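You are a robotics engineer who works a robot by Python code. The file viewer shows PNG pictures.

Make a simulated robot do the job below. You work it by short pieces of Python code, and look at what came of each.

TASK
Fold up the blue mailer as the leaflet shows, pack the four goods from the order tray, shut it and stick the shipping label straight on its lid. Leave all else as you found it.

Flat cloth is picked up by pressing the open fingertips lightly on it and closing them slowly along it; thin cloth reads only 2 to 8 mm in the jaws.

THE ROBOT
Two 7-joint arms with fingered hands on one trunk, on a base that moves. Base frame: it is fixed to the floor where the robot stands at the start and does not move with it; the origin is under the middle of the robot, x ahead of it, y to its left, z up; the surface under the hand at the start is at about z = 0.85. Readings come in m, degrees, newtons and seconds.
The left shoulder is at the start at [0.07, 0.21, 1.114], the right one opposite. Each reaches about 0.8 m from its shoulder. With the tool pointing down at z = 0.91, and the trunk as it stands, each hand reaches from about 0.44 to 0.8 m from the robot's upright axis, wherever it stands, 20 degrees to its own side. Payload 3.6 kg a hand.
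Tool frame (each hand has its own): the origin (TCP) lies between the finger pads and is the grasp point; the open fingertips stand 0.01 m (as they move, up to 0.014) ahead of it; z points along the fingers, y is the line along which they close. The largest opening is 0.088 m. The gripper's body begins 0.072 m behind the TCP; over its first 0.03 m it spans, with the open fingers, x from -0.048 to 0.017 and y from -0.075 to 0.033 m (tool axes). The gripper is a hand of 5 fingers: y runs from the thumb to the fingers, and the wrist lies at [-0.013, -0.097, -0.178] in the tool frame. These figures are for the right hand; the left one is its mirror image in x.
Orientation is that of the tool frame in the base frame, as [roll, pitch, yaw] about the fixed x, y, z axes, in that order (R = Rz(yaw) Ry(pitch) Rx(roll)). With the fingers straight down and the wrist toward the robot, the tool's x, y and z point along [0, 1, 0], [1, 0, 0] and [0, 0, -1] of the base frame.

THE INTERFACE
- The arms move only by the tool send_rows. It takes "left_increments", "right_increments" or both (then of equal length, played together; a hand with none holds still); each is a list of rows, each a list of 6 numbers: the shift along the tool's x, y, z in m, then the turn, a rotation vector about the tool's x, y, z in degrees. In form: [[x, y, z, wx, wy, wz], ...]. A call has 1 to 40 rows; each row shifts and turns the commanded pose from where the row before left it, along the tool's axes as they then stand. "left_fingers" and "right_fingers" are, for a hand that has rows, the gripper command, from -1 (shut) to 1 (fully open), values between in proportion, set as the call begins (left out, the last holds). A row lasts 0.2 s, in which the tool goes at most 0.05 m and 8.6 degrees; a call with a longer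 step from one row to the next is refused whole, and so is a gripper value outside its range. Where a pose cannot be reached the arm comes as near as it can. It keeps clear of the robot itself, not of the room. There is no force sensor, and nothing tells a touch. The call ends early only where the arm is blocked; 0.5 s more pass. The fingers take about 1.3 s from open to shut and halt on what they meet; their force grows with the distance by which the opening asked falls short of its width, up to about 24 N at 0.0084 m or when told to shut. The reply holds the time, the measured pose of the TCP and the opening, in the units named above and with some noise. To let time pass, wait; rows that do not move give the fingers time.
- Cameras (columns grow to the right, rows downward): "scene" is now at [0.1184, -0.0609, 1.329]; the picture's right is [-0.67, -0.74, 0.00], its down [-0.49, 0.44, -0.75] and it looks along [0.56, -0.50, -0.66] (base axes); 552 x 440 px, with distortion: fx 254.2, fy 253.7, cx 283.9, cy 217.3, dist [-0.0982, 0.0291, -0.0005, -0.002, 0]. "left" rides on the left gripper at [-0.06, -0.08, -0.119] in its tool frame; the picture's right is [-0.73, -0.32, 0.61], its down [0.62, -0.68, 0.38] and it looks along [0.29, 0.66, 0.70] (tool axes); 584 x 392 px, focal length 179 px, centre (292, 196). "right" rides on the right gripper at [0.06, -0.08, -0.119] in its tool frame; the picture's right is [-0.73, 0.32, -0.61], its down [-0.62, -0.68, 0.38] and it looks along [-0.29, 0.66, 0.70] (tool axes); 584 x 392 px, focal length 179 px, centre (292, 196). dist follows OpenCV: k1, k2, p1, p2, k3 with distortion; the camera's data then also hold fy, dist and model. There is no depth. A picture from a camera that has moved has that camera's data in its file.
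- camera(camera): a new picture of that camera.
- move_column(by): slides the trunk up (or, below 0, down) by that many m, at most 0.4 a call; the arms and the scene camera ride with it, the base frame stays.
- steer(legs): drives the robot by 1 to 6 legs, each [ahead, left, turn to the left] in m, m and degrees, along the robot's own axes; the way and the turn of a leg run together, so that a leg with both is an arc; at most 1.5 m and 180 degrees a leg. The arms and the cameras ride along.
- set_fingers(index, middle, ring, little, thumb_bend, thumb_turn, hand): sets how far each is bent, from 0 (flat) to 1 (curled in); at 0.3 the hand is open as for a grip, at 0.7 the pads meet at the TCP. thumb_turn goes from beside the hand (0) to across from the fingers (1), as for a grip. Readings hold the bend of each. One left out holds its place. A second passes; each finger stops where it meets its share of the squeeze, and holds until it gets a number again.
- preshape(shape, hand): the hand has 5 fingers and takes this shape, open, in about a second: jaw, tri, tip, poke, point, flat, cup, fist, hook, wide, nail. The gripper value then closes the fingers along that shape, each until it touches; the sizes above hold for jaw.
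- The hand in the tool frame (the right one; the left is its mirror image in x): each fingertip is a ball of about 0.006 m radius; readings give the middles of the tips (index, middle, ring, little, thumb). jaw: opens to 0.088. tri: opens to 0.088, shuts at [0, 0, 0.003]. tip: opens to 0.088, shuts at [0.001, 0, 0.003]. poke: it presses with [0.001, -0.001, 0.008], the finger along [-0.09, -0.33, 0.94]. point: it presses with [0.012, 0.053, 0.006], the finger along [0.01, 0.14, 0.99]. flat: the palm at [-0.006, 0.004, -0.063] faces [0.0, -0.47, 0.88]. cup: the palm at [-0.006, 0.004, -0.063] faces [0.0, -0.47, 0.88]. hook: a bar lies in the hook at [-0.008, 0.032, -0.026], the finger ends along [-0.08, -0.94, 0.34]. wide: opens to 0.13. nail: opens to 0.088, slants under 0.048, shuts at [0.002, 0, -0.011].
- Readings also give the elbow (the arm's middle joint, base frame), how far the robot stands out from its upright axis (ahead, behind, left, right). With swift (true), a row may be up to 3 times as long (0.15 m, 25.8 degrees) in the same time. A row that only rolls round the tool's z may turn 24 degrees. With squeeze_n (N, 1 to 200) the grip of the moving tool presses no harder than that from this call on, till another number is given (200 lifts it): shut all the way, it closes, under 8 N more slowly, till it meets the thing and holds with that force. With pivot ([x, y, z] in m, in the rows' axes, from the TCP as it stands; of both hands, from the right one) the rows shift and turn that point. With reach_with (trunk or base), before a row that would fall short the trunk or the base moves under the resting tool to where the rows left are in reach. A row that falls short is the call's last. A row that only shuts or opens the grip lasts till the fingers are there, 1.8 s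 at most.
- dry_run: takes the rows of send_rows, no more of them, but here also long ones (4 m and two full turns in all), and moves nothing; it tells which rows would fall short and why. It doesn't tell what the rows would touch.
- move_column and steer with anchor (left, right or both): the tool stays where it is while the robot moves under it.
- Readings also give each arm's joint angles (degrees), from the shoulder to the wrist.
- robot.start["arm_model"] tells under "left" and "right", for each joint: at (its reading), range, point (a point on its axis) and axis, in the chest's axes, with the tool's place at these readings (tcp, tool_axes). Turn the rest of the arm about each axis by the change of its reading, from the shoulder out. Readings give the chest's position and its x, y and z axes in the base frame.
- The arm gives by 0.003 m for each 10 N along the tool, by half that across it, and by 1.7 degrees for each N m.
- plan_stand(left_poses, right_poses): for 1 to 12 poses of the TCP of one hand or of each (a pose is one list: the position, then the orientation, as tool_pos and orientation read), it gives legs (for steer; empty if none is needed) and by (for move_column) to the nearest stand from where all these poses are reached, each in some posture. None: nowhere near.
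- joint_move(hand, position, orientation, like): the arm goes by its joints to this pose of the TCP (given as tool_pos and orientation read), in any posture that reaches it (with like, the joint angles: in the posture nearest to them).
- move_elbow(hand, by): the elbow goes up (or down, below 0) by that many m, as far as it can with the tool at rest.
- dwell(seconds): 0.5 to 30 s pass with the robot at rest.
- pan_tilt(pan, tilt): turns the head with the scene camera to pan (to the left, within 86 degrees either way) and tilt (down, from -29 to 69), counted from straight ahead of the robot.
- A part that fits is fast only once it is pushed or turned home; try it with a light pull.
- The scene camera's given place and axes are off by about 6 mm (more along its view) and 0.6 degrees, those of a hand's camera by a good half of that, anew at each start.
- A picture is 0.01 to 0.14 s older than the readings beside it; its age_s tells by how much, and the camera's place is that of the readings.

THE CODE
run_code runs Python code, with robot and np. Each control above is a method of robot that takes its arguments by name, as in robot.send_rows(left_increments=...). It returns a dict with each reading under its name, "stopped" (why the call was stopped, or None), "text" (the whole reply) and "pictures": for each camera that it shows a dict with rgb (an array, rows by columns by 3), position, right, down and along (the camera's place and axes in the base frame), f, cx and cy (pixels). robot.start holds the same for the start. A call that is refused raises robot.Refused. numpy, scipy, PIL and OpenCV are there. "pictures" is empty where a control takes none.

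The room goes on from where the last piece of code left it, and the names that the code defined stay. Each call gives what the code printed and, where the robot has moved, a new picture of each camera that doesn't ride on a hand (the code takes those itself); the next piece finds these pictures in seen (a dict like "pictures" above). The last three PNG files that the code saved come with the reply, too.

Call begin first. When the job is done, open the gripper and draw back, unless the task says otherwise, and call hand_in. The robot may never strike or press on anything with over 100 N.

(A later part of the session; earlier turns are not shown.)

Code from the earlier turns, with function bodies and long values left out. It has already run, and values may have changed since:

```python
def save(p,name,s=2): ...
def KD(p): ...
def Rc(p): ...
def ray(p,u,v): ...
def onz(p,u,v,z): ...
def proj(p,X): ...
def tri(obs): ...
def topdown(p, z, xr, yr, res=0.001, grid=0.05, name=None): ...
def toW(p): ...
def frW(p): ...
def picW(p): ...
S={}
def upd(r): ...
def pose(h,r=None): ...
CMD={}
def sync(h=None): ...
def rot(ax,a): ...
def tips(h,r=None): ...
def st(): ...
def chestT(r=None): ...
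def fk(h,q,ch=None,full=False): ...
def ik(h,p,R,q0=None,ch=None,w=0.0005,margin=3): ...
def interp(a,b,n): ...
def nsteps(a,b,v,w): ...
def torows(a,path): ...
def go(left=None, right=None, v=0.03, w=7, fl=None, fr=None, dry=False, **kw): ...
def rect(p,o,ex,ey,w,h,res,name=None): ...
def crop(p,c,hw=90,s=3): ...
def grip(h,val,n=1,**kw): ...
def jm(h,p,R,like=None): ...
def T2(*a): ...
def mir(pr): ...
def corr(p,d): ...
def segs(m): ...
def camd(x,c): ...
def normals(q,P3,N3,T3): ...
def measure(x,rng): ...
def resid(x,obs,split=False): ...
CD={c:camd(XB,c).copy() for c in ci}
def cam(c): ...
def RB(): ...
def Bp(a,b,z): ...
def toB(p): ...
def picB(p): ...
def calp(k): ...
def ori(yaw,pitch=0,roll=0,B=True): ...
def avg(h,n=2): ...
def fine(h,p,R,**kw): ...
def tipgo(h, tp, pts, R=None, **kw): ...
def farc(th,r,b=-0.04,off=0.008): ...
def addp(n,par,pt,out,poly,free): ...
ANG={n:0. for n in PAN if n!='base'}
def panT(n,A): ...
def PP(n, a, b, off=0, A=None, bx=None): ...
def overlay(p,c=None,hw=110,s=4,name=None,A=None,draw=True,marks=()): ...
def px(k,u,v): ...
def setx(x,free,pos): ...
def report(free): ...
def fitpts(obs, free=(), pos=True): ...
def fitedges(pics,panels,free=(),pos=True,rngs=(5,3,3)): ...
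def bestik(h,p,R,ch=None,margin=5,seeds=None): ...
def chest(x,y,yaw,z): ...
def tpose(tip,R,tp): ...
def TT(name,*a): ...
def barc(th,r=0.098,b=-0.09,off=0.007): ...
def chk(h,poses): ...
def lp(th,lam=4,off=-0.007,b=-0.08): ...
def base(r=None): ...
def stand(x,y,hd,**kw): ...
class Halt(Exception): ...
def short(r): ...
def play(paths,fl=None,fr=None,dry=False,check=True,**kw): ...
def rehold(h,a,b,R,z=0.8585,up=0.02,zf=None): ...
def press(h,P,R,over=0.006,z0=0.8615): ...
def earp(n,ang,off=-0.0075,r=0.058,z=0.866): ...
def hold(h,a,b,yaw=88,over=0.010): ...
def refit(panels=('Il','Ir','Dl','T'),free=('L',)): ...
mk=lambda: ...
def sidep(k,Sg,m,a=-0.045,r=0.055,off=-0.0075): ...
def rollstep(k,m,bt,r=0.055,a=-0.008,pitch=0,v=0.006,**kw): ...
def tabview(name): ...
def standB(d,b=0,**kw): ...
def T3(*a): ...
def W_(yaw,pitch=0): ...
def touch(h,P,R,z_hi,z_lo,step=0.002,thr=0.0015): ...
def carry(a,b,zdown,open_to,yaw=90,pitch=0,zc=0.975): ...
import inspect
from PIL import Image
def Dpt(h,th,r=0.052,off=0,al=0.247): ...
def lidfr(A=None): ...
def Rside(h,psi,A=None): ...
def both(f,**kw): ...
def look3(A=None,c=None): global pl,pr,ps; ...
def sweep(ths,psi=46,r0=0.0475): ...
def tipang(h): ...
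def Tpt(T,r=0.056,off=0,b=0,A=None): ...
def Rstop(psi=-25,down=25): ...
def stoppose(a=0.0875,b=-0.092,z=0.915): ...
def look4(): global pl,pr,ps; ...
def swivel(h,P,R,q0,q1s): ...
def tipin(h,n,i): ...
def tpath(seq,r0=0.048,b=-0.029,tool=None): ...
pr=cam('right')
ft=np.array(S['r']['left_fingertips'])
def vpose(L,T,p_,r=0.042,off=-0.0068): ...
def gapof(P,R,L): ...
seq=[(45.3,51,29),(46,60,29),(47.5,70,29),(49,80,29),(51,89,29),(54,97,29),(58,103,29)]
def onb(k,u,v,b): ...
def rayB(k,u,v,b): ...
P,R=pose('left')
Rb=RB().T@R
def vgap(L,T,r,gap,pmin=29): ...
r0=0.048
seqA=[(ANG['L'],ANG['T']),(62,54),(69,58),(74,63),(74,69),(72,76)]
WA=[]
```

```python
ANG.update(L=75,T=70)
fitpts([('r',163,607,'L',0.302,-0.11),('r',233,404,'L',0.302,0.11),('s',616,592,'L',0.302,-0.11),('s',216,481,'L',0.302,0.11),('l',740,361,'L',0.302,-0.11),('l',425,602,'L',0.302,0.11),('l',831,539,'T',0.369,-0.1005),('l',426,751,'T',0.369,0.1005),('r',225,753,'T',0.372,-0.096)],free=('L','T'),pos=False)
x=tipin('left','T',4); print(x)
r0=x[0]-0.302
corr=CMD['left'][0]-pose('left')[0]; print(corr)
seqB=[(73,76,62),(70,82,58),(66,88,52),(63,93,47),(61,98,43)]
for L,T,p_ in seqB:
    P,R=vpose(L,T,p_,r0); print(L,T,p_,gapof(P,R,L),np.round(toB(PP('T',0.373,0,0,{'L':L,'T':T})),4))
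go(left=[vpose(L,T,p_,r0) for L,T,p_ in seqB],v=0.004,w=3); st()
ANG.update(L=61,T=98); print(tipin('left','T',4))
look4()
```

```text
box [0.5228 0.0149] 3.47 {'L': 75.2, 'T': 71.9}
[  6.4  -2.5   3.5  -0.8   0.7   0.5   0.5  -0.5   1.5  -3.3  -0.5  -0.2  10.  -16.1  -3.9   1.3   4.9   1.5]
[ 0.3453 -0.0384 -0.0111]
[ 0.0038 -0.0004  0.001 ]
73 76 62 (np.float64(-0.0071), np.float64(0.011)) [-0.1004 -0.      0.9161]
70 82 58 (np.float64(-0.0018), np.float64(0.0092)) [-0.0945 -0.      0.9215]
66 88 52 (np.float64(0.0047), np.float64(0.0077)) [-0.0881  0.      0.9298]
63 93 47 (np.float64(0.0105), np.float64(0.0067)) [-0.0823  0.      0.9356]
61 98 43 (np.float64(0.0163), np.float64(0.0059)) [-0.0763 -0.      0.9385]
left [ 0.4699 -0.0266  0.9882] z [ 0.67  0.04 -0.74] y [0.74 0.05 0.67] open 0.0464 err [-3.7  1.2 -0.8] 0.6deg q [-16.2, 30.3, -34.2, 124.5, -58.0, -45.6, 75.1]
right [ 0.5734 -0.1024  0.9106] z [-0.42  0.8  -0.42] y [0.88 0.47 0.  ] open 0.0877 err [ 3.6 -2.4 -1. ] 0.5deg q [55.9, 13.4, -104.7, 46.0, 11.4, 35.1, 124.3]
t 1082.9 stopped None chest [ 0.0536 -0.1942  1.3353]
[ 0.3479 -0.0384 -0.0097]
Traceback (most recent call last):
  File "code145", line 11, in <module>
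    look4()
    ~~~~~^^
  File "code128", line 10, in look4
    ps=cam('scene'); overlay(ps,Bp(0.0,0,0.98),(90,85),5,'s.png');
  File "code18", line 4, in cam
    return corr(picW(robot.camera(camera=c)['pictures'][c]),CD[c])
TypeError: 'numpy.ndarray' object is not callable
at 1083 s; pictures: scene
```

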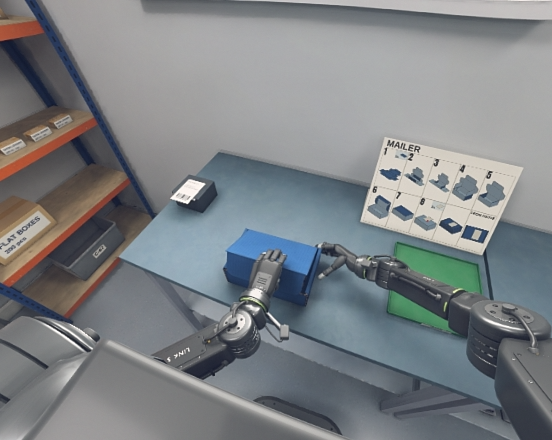

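```python
import linecache,ast
found=[]
for k in list(linecache.cache):
    if str(k).startswith('code'):
        src=''.join(linecache.getlines(k))
        if 'def corr(' in src and 'linecache' not in src:
            for n in ast.parse(src).body:
                if isinstance(n,ast.FunctionDef) and n.name=='corr': found.append((int(k[4:]),ast.get_source_segment(src,n)))
found.sort(); print(found)
if found:
    exec(found[-1][1]); look4()
else: print(CD, inspect.getsource(cam))
```

```text
[(17, "def corr(p,d):\n    q=dict(p); R=Rc(p); q['position']=p['position']+R@d[:3]; R2=R@Rot.from_rotvec(d[3:]).as_matrix()\n    q['right'],q['down'],q['along']=R2.T; return q")]
at 1083 s; pictures: s.png, r.png, l.png
```

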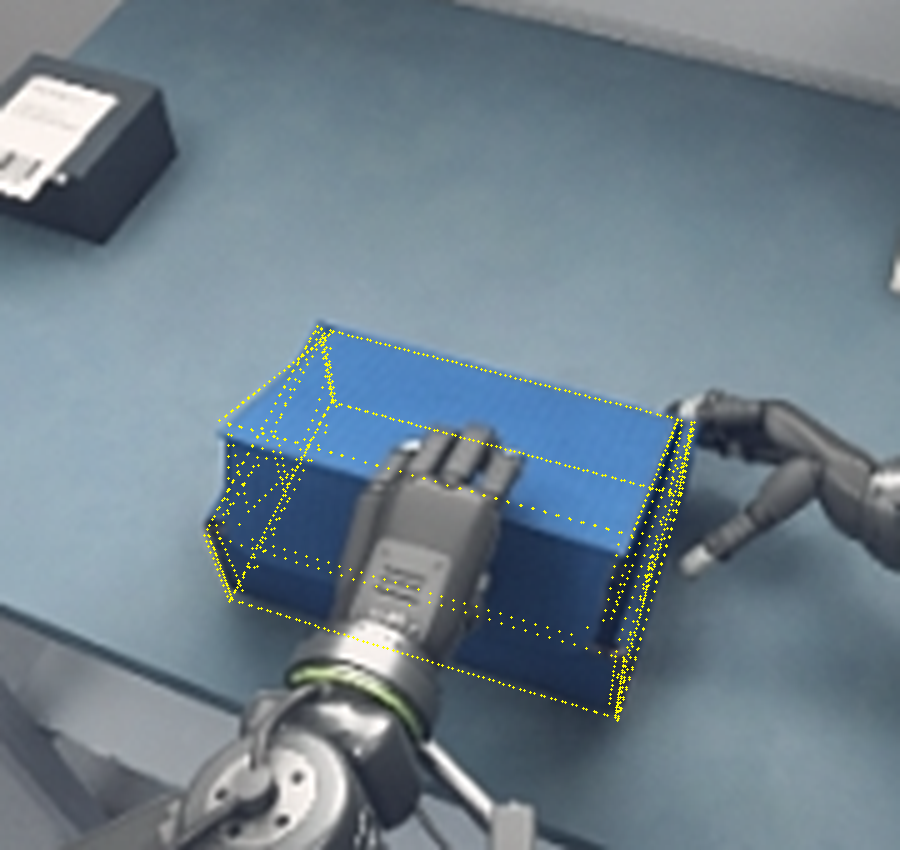

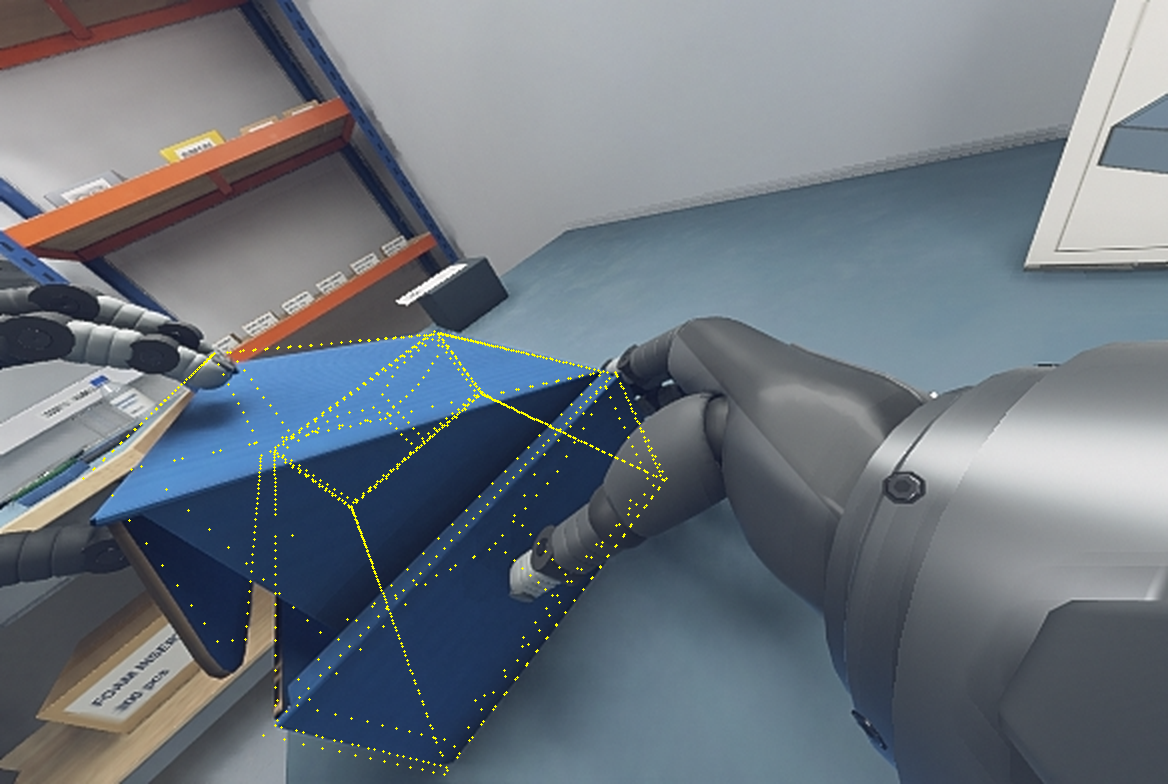

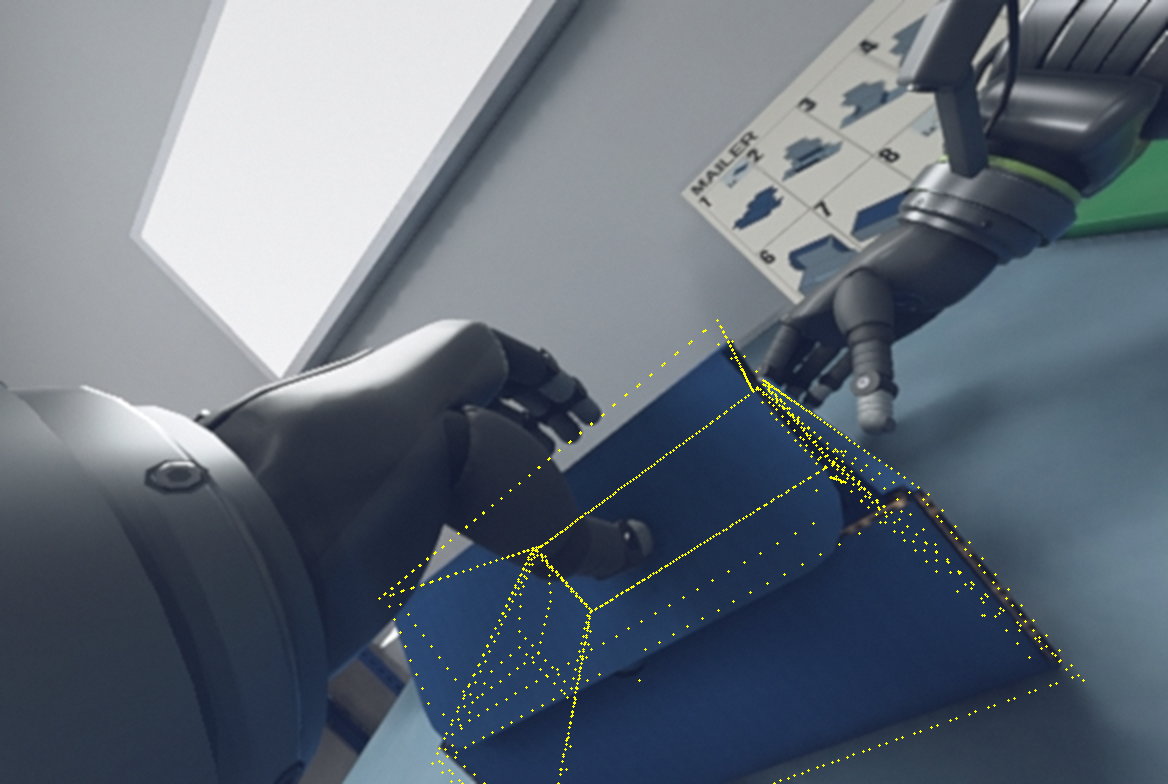

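```python
ANG.update(L=65,T=86)
fitpts([('r',91,522,'L',0.302,-0.11),('s',626,553,'L',0.302,-0.11),('s',217,434,'L',0.302,0.11),('l',726,347,'L',0.302,-0.11),('l',833,556,'T',0.3686,-0.1004),('r',221,677,'T',0.3705,-0.0985),
 ('r',281,724,'Sr',-0.078,-0.199),('r',449,764,'base',-0.078,-0.1205),('l',1066,676,'base',-0.078,-0.1205),('l',917,487,'Sr',-0.078,-0.199),('s',208,524,'Sl',-0.078,0.199),('s',233,596,'base',-0.078,0.1205),('s',617,714,'base',-0.078,-0.1205),('s',319,322,'Sl',0.078,0.199)],free=('L','T'))
x=tipin('left','T',4); print(x)
for nm,X in (('lid hinge',PP('L',0.153,0)),('crease',PP('L',0.302,0)),('tuck tip',PP('T',0.373,0)),('front top',PP('F',-0.1535,0.05))): print(nm,np.round(toB(X),4))
for nm,u,v,b in (('crease',91,522,-0.11),('tuck end',224,677,-0.096),('wall top',277,716,-0.1185),('thumb',128,548,-0.038)): print(nm,np.round(rayB('r',u,v,b),4))
print(toB(tips('left')[4]))
overlay(pr,PP('F',-0.1535,-0.1),(70,70),7,name='q.png');
```

```text
box [0.5258 0.0173] 1.92 {'L': 65.0, 'T': 88.0}
[ 10.2  -5.   -1.2  -0.4   0.   -1.4   0.6  -0.1   8.2 -10.2   0.6   2.7  -9.2  -1.4  -4.4   0.6   1.9   4.6  -1.6   7.6  -1.2  -0.2  -1.3  -1.3
  -1.4   0.9   0.4  -0.7]
[ 0.3393 -0.0427 -0.0066]
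lid hinge [ 0.0792 -0.      0.9272]
crease [-0.0536  0.      0.9949]
tuck tip [-0.088  -0.      0.9328]
front top [-0.0763  0.05    0.9277]
crease [-0.0569 -0.11    0.9955]
tuck end [-0.087  -0.096   0.9345]
wall top [-0.0771 -0.1185  0.9262]
thumb [-0.0967 -0.038   0.9692]
[-0.0774 -0.0427  0.9654]
at 1083 s; pictures: q.png
```

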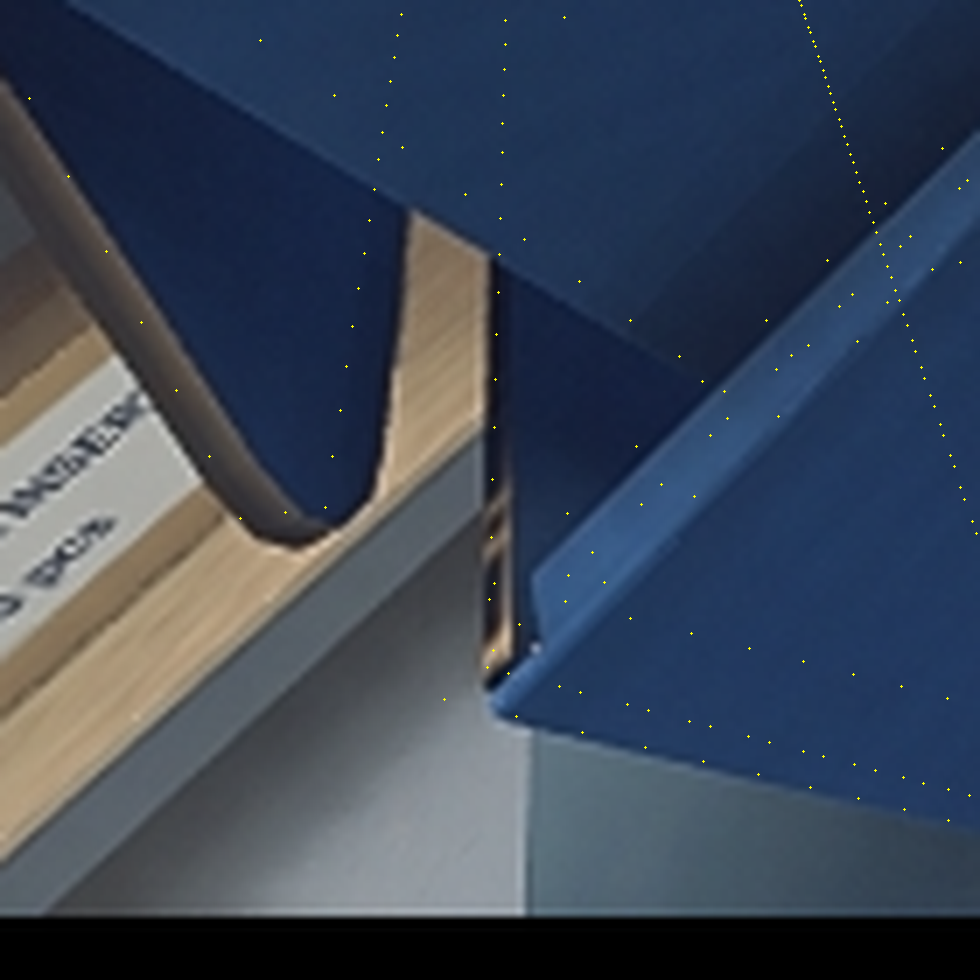

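```python
r0=0.0373; bt=-0.0427
def rel(seq,cur):
    P0,R0=vpose(*cur,r0,-0.0066); d=CMD['left'][0]-P0
    print('offset',np.round(RB().T@d,4))
    for L,T,p_ in seq:
        P,R=vpose(L,T,p_,r0,-0.0066); print(L,T,p_,gapof(P,R,L),np.round(toB(PP('T',0.373,0,0,{'L':L,'T':T})),4))
    go(left=[(vpose(L,T,p_,r0,-0.0066)[0]+d,ori(0,p_)) for L,T,p_ in seq],v=0.004,w=3)
rel([(62.5,92,39),(60.5,98,34),(60,105,30)],(65,88,43)); st()
ANG.update(L=60,T=105); print(tipin('left','T',4))
look4()
overlay(pr,PP('F',-0.1535,-0.1)+[0,0,0.02],(80,80),6,name='r.png');
```

```text
offset [ 0.0038 -0.001   0.0013]
62.5 92 39 (np.float64(0.0171), np.float64(0.0103)) [-0.0833  0.      0.9375]
60.5 98 34 (np.float64(0.0238), np.float64(0.0087)) [-0.0762 -0.      0.9399]
60 105 30 (np.float64(0.0317), np.float64(0.0072)) [-0.0679  0.      0.9382]
left [ 0.4883 -0.0265  0.9896] z [ 0.5   0.02 -0.87] y [0.87 0.03 0.5 ] open 0.0476 err [-2.8  0.7 -1.3] 0.3deg q [-6.0, 33.7, -35.7, 127.6, -29.6, -56.5, 58.4]
right [ 0.573  -0.1025  0.9104] z [-0.42  0.81 -0.42] y [0.89 0.47 0.  ] open 0.0865 err [ 3.2 -2.6 -1.2] 0.6deg q [55.9, 13.5, -104.6, 46.1, 11.5, 35.0, 124.2]
t 1084.7 stopped None chest [ 0.0535 -0.1943  1.3353]
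[ 0.34   -0.0419 -0.0063]
at 1085 s; pictures: scene, s.png, l.png, r.png
```

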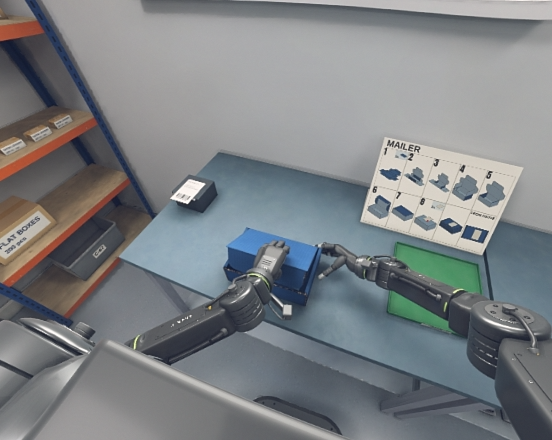

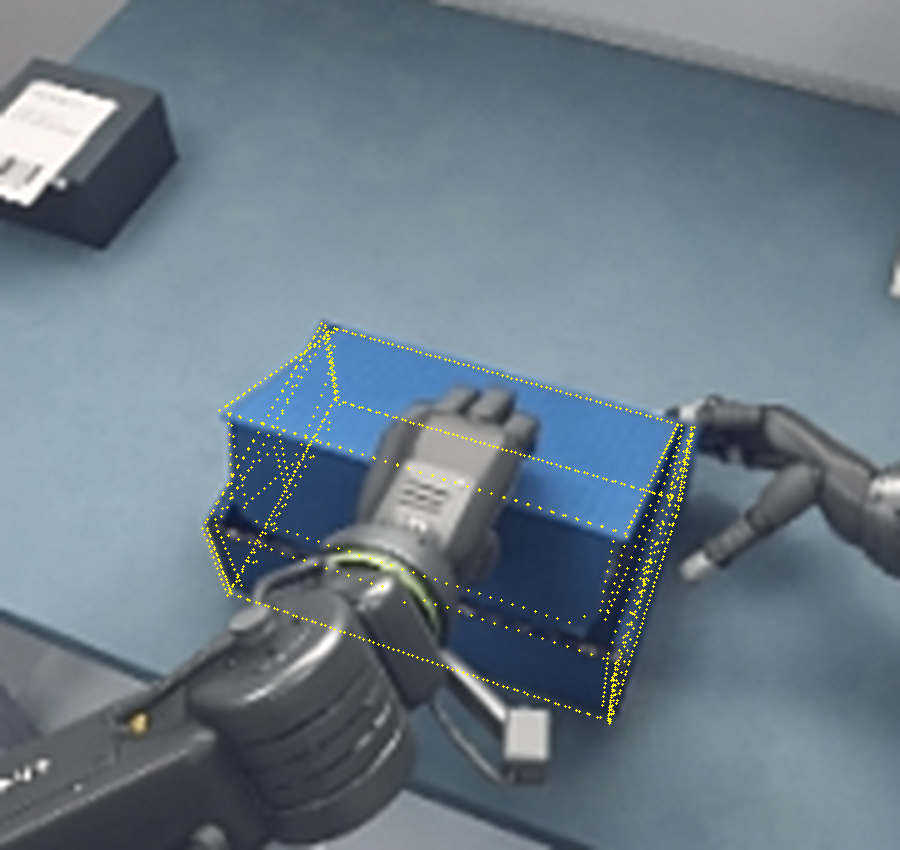

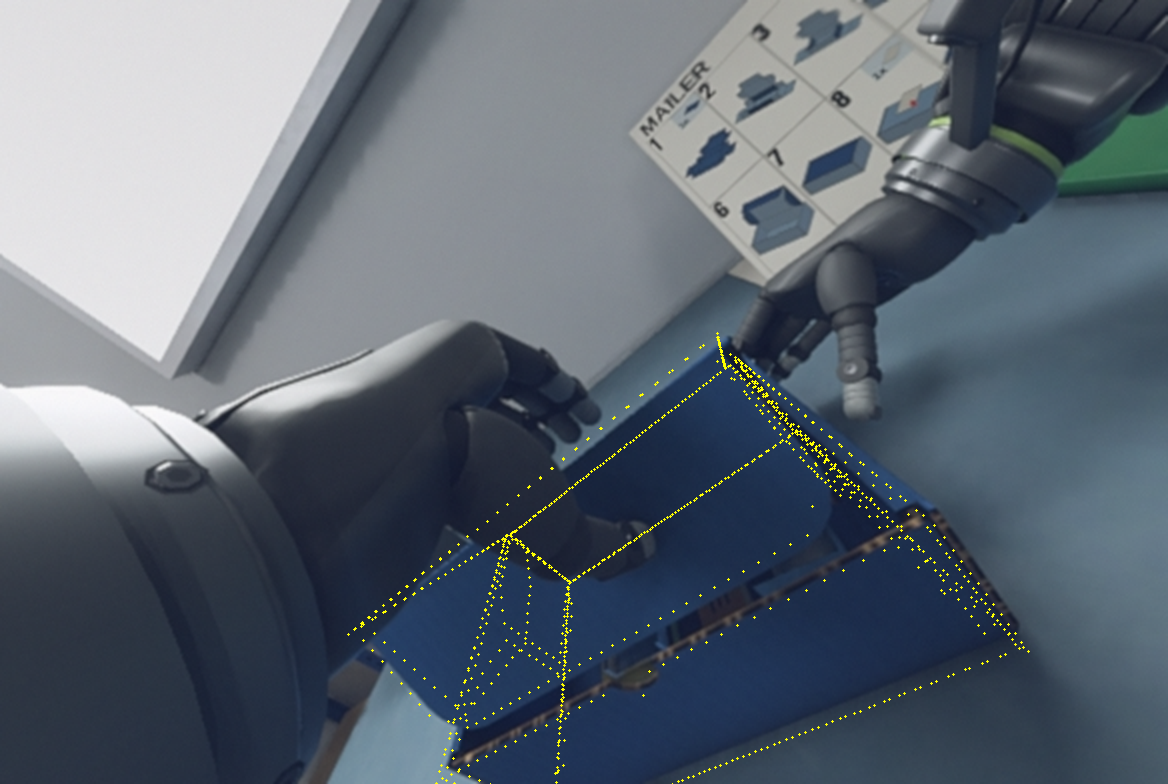

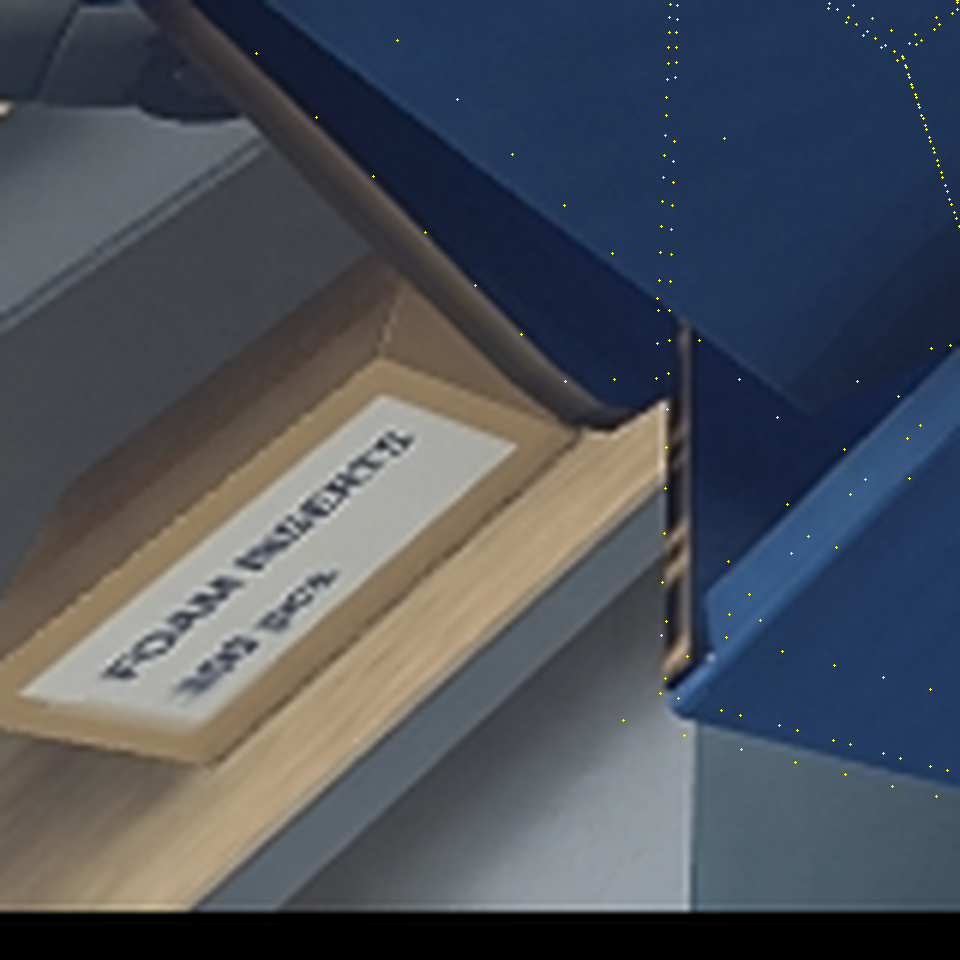

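```python
rel([(63,105,31),(66,104.5,32),(69.5,103,32.5),(73,101,33)],(60,105,30)); st()
ANG.update(L=73,T=101); print(tipin('left','T',4),tipin('left','L',0))
look4()
```

```text
offset [ 0.0038 -0.001   0.0013]
63 105 31 (np.float64(0.0335), np.float64(0.0062)) [-0.0683 -0.      0.9305]
66 104.5 32 (np.float64(0.0349), np.float64(0.0051)) [-0.0689  0.      0.9229]
69.5 103 32.5 (np.float64(0.0365), np.float64(0.0033)) [-0.0702 -0.      0.9141]
73 101 33 (np.float64(0.0376), np.float64(0.0014)) [-0.0716 -0.      0.9054]
left [ 0.4788 -0.0276  0.9601] z [ 0.54  0.02 -0.84] y [0.84 0.03 0.54] open 0.0476 err [-2.3 -0.   0.6] 0.4deg q [-11.3, 31.7, -35.0, 122.6, -40.5, -48.7, 65.2]
right [ 0.5736 -0.1025  0.9106] z [-0.42  0.81 -0.42] y [0.89 0.47 0.  ] open 0.0869 err [ 3.8 -2.6 -1. ] 0.6deg q [55.9, 13.6, -104.6, 46.2, 11.5, 34.9, 124.1]
t 1087.3 stopped None chest [ 0.054  -0.1943  1.3353]
[ 0.3374 -0.0432 -0.0059] [ 0.2634 -0.0482 -0.0105]
at 1087 s; pictures: scene, s.png, r.png, l.png
```

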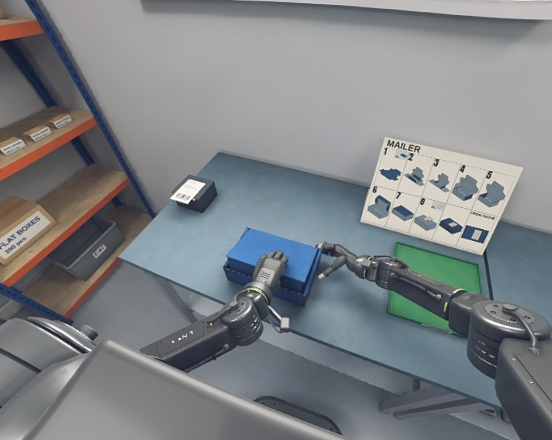

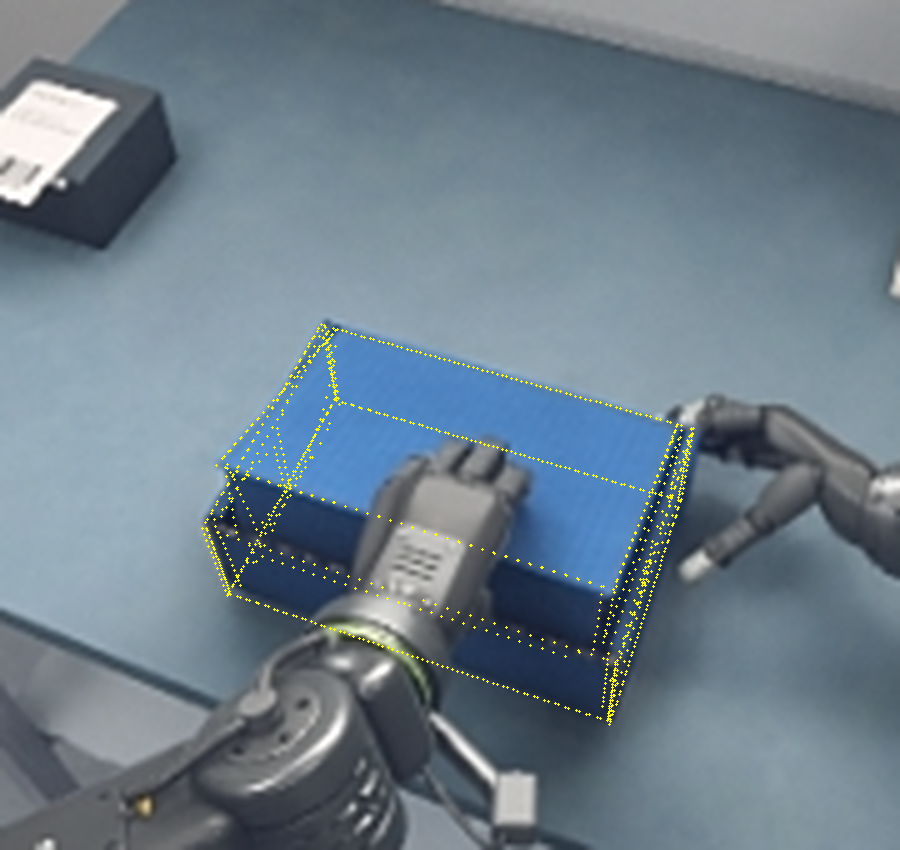

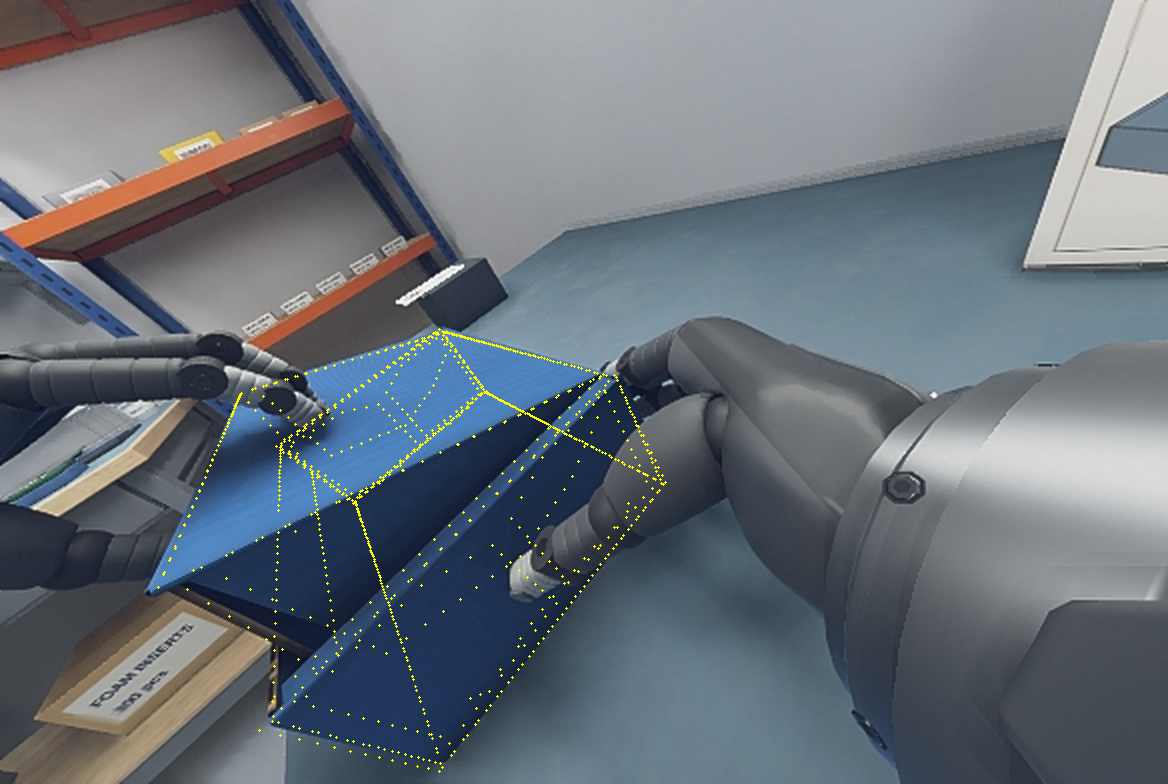

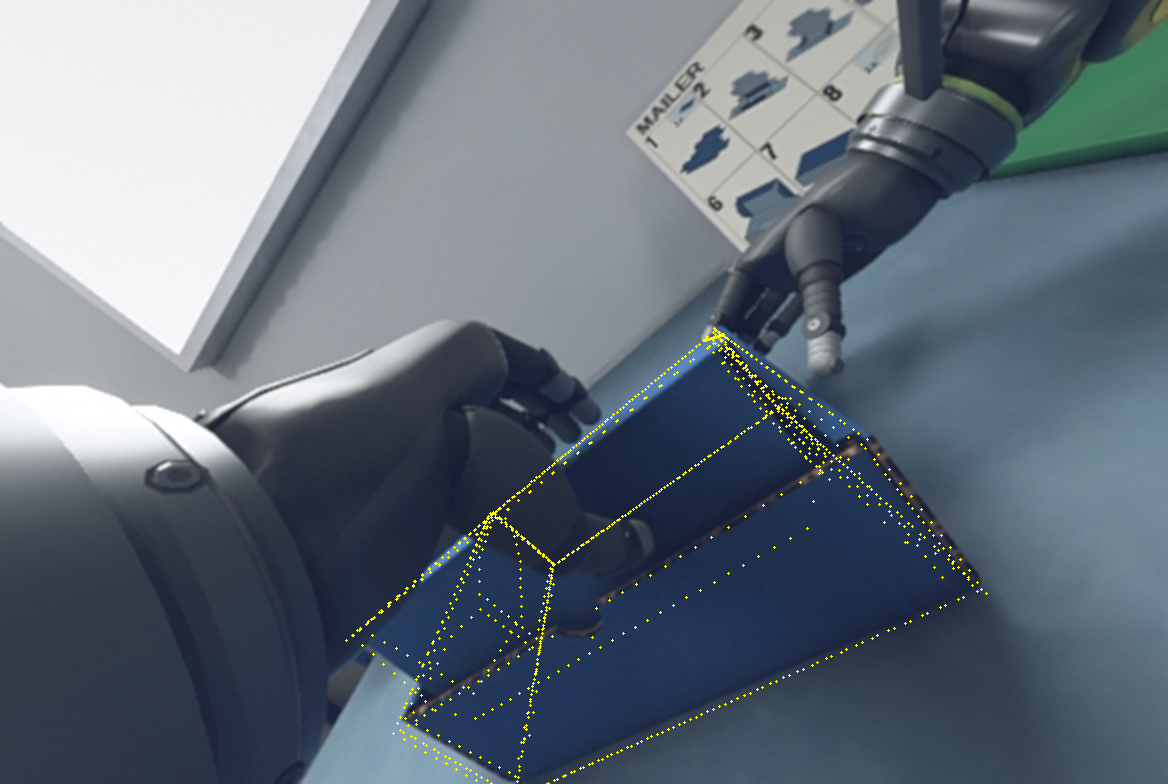

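```python
ix=ft[0]
def lpose(L,p_,a=0.266,b=-0.045):
    R=ori(0,p_); return (PP('L',a,b,-0.0068,{'L':L})-R@ix,R)
go(left=[lpose(73.5,28),lpose(76,21),lpose(80,15),lpose(84,12)],v=0.004,w=3); st(); print(np.round([toB(t) for t in tips('left')],4))
for L in (87,89,90.5):
    go(left=lpose(L,11),v=0.003); print(L,np.round((pose('left')[0]-CMD['left'][0])*1000,1),np.round(toB(tips('left')[0]),4),S['r']['left_fingertips'][0])
ANG.update(L=90.5,T=90)
look4()
```

```text
left [ 0.4646 -0.024   0.9471] z [ 0.21  0.01 -0.98] y [0.98 0.03 0.21] open 0.0448 err [-1.3  0.8  0.3] 0.1deg q [-2.5, 34.0, -36.0, 126.1, -10.7, -67.6, 50.4]
right [ 0.5722 -0.1016  0.9088] z [-0.43  0.8  -0.42] y [0.88 0.47 0.  ] open 0.0878 err [ 2.4 -1.7 -2.8] 0.4deg q [55.9, 13.6, -104.7, 46.3, 11.4, 34.9, 124.1]
t 1089.6 stopped None chest [ 0.0532 -0.1931  1.3356]
[[-0.0331 -0.0441  0.9499]
 [-0.0337 -0.0301  0.9502]
 [-0.0339 -0.0166  0.9531]
 [-0.035  -0.004   0.963 ]
 [-0.0906 -0.0391  0.9387]]
87 [-0.4 -0.3 -0. ] [-0.0332 -0.0451  0.9437] [-0.0049, 0.0294, 0.0034]
89 [-0.6  0.  -1.1] [-0.0339 -0.0448  0.9387] [-0.0049, 0.0294, 0.0034]
90.5 [-1.6 -0.1  0.3] [-0.0352 -0.045   0.9371] [-0.0049, 0.0294, 0.0034]
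at 1092 s; pictures: scene, s.png, r.png, l.png
```

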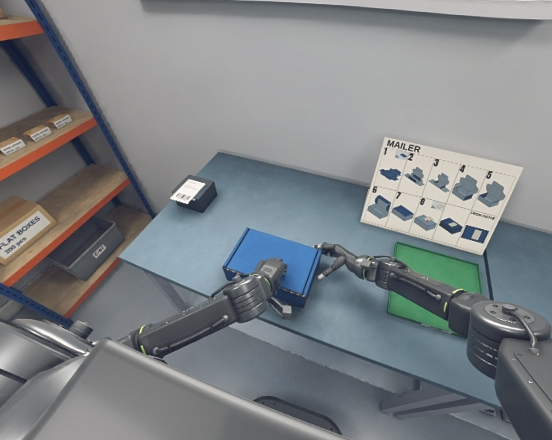

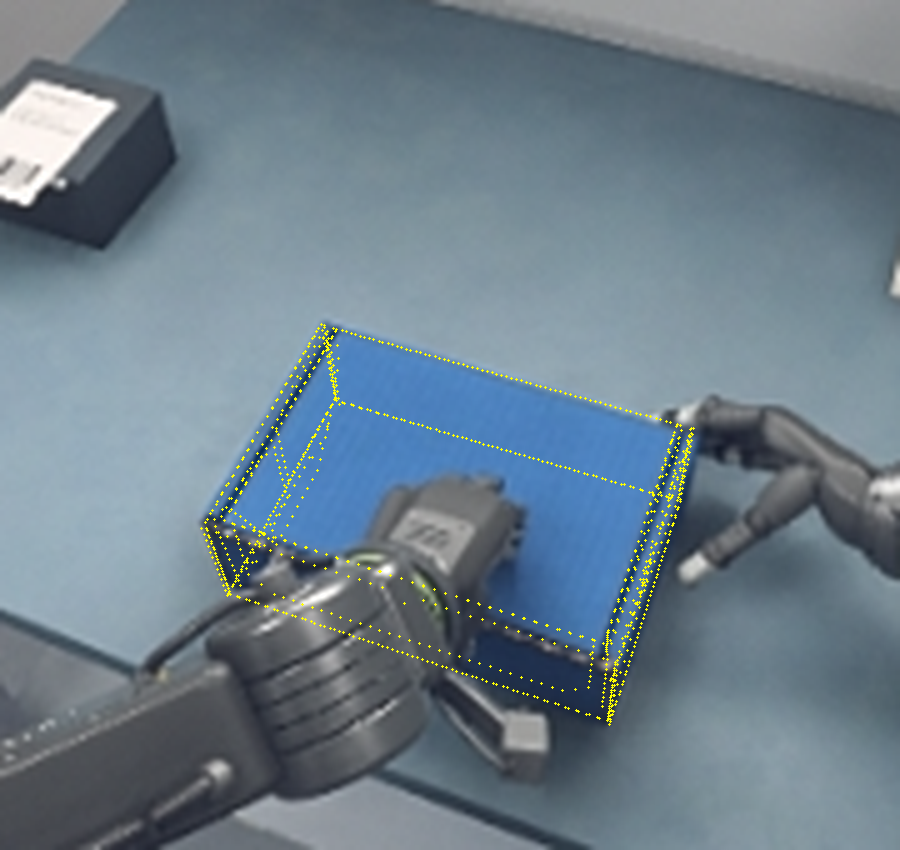

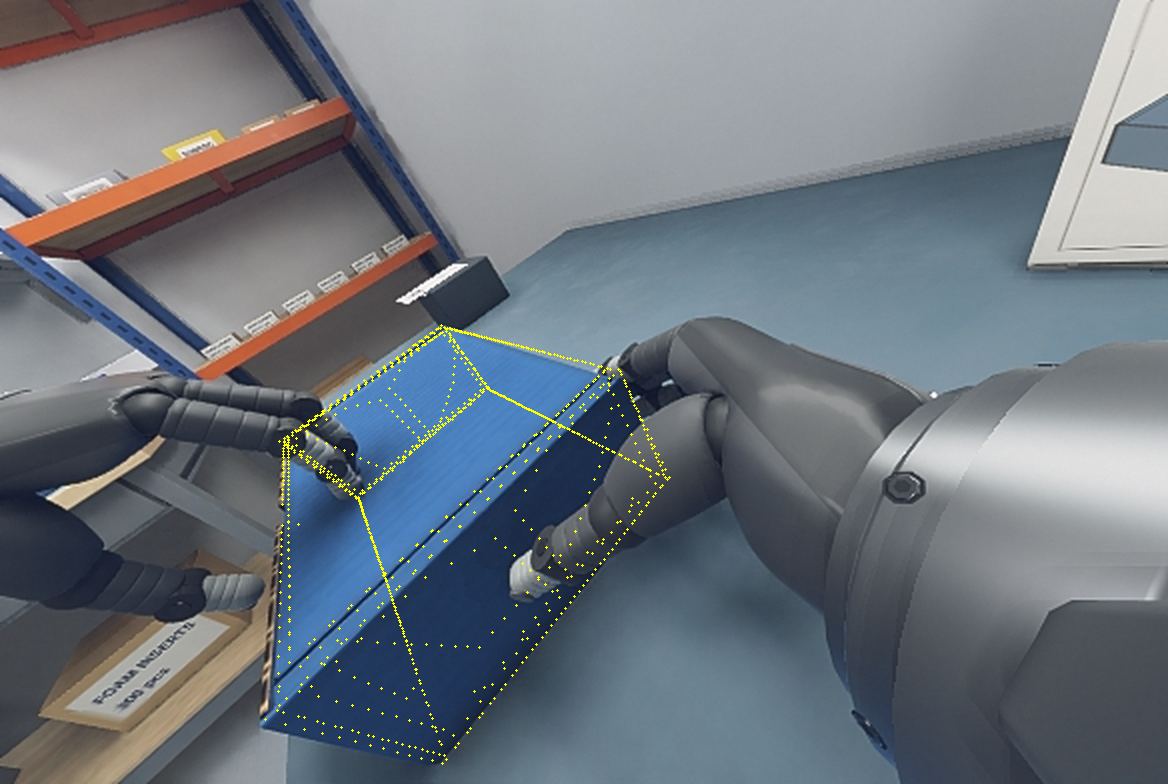

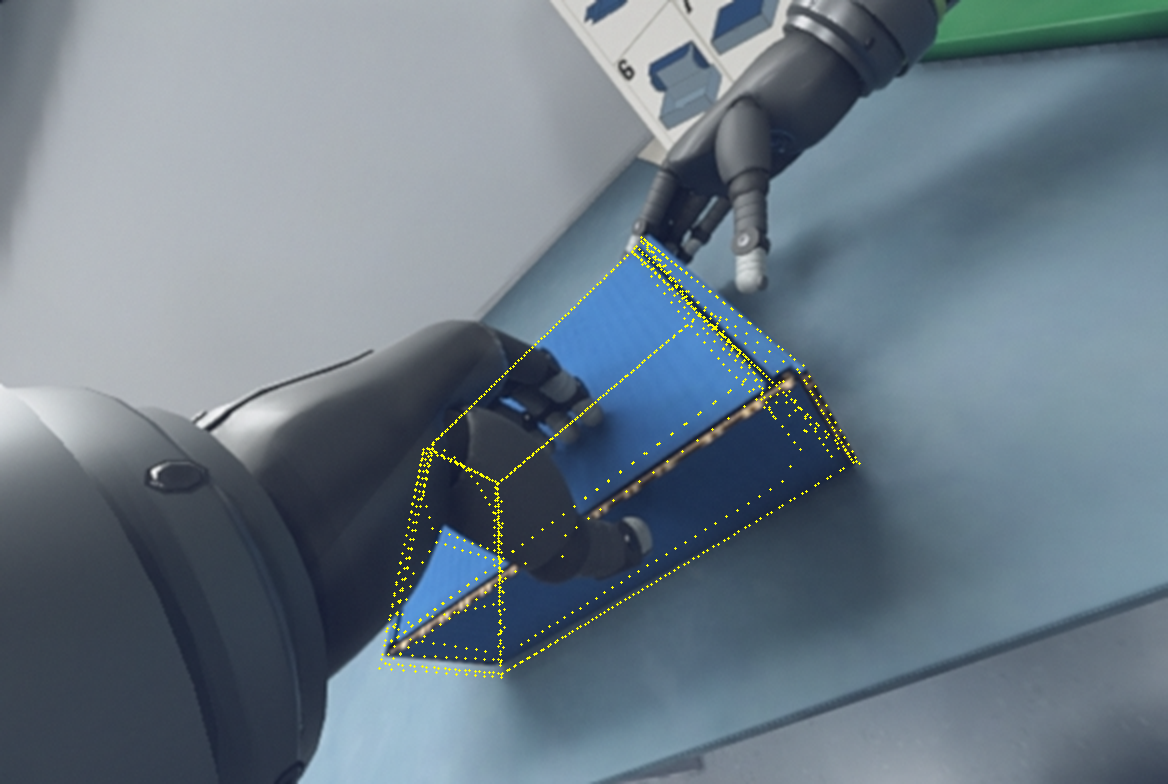

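```python
for L in (91.5,92.5,93.3):
    go(left=lpose(L,11),v=0.003); print(L,np.round((pose('left')[0]-CMD['left'][0])*1000,1),np.round(toB(tips('left')[0]),4),S['r']['left_fingertips'][0])
    if (pose('left')[0]-CMD['left'][0])[2]>0.002: break
upd(robot.dwell(seconds=20))
a1=overlay(cam('right'),Bp(-0.03,-0.11,0.928),(80,80),5,draw=False)
go(left=(CMD['left'][0]+[0,0,0.015],None),v=0.003); go(left=(CMD['left'][0]+[0,0,0.03],ori(0,22)),v=0.01); upd(robot.dwell(seconds=10)); st()
pr=cam('right'); a2=overlay(pr,Bp(-0.03,-0.11,0.928),(80,80),5,draw=False)
Image.fromarray(np.hstack([a1,a2])).save('a.png')
pl=cam('left'); overlay(pl,None,s=2,name='l.png',draw=False);
ps=cam('scene'); overlay(ps,Bp(0.0,0,0.92),(65,55),8,'s.png',draw=False);
```

```text
91.5 [-1.6 -1.1  0. ] [-0.0354 -0.0459  0.9349] [-0.0049, 0.0294, 0.0034]
92.5 [-0.2 -0.5 -0.4] [-0.036  -0.0459  0.933 ] [-0.0055, 0.0276, 0.0026]
93.3 [-1.2 -0.6  0.9] [-0.0356 -0.0444  0.932 ] [-0.0039, 0.0289, 0.0037]
left [ 0.4625 -0.0258  0.9735] z [ 0.37  0.01 -0.93] y [0.93 0.03 0.37] open 0.0455 err [-1.2 -0.8 -0.6] 0.3deg q [-7.4, 35.0, -35.8, 130.2, -22.6, -62.1, 55.3]
right [ 0.5722 -0.1017  0.9088] z [-0.43  0.8  -0.42] y [0.88 0.47 0.  ] open 0.0878 err [ 2.4 -1.8 -2.8] 0.4deg q [55.9, 13.5, -104.7, 46.3, 11.4, 35.0, 124.1]
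t 1127.0 stopped None chest [ 0.0535 -0.1929  1.3353]
at 1127 s; pictures: scene, a.png, l.png, s.png
```

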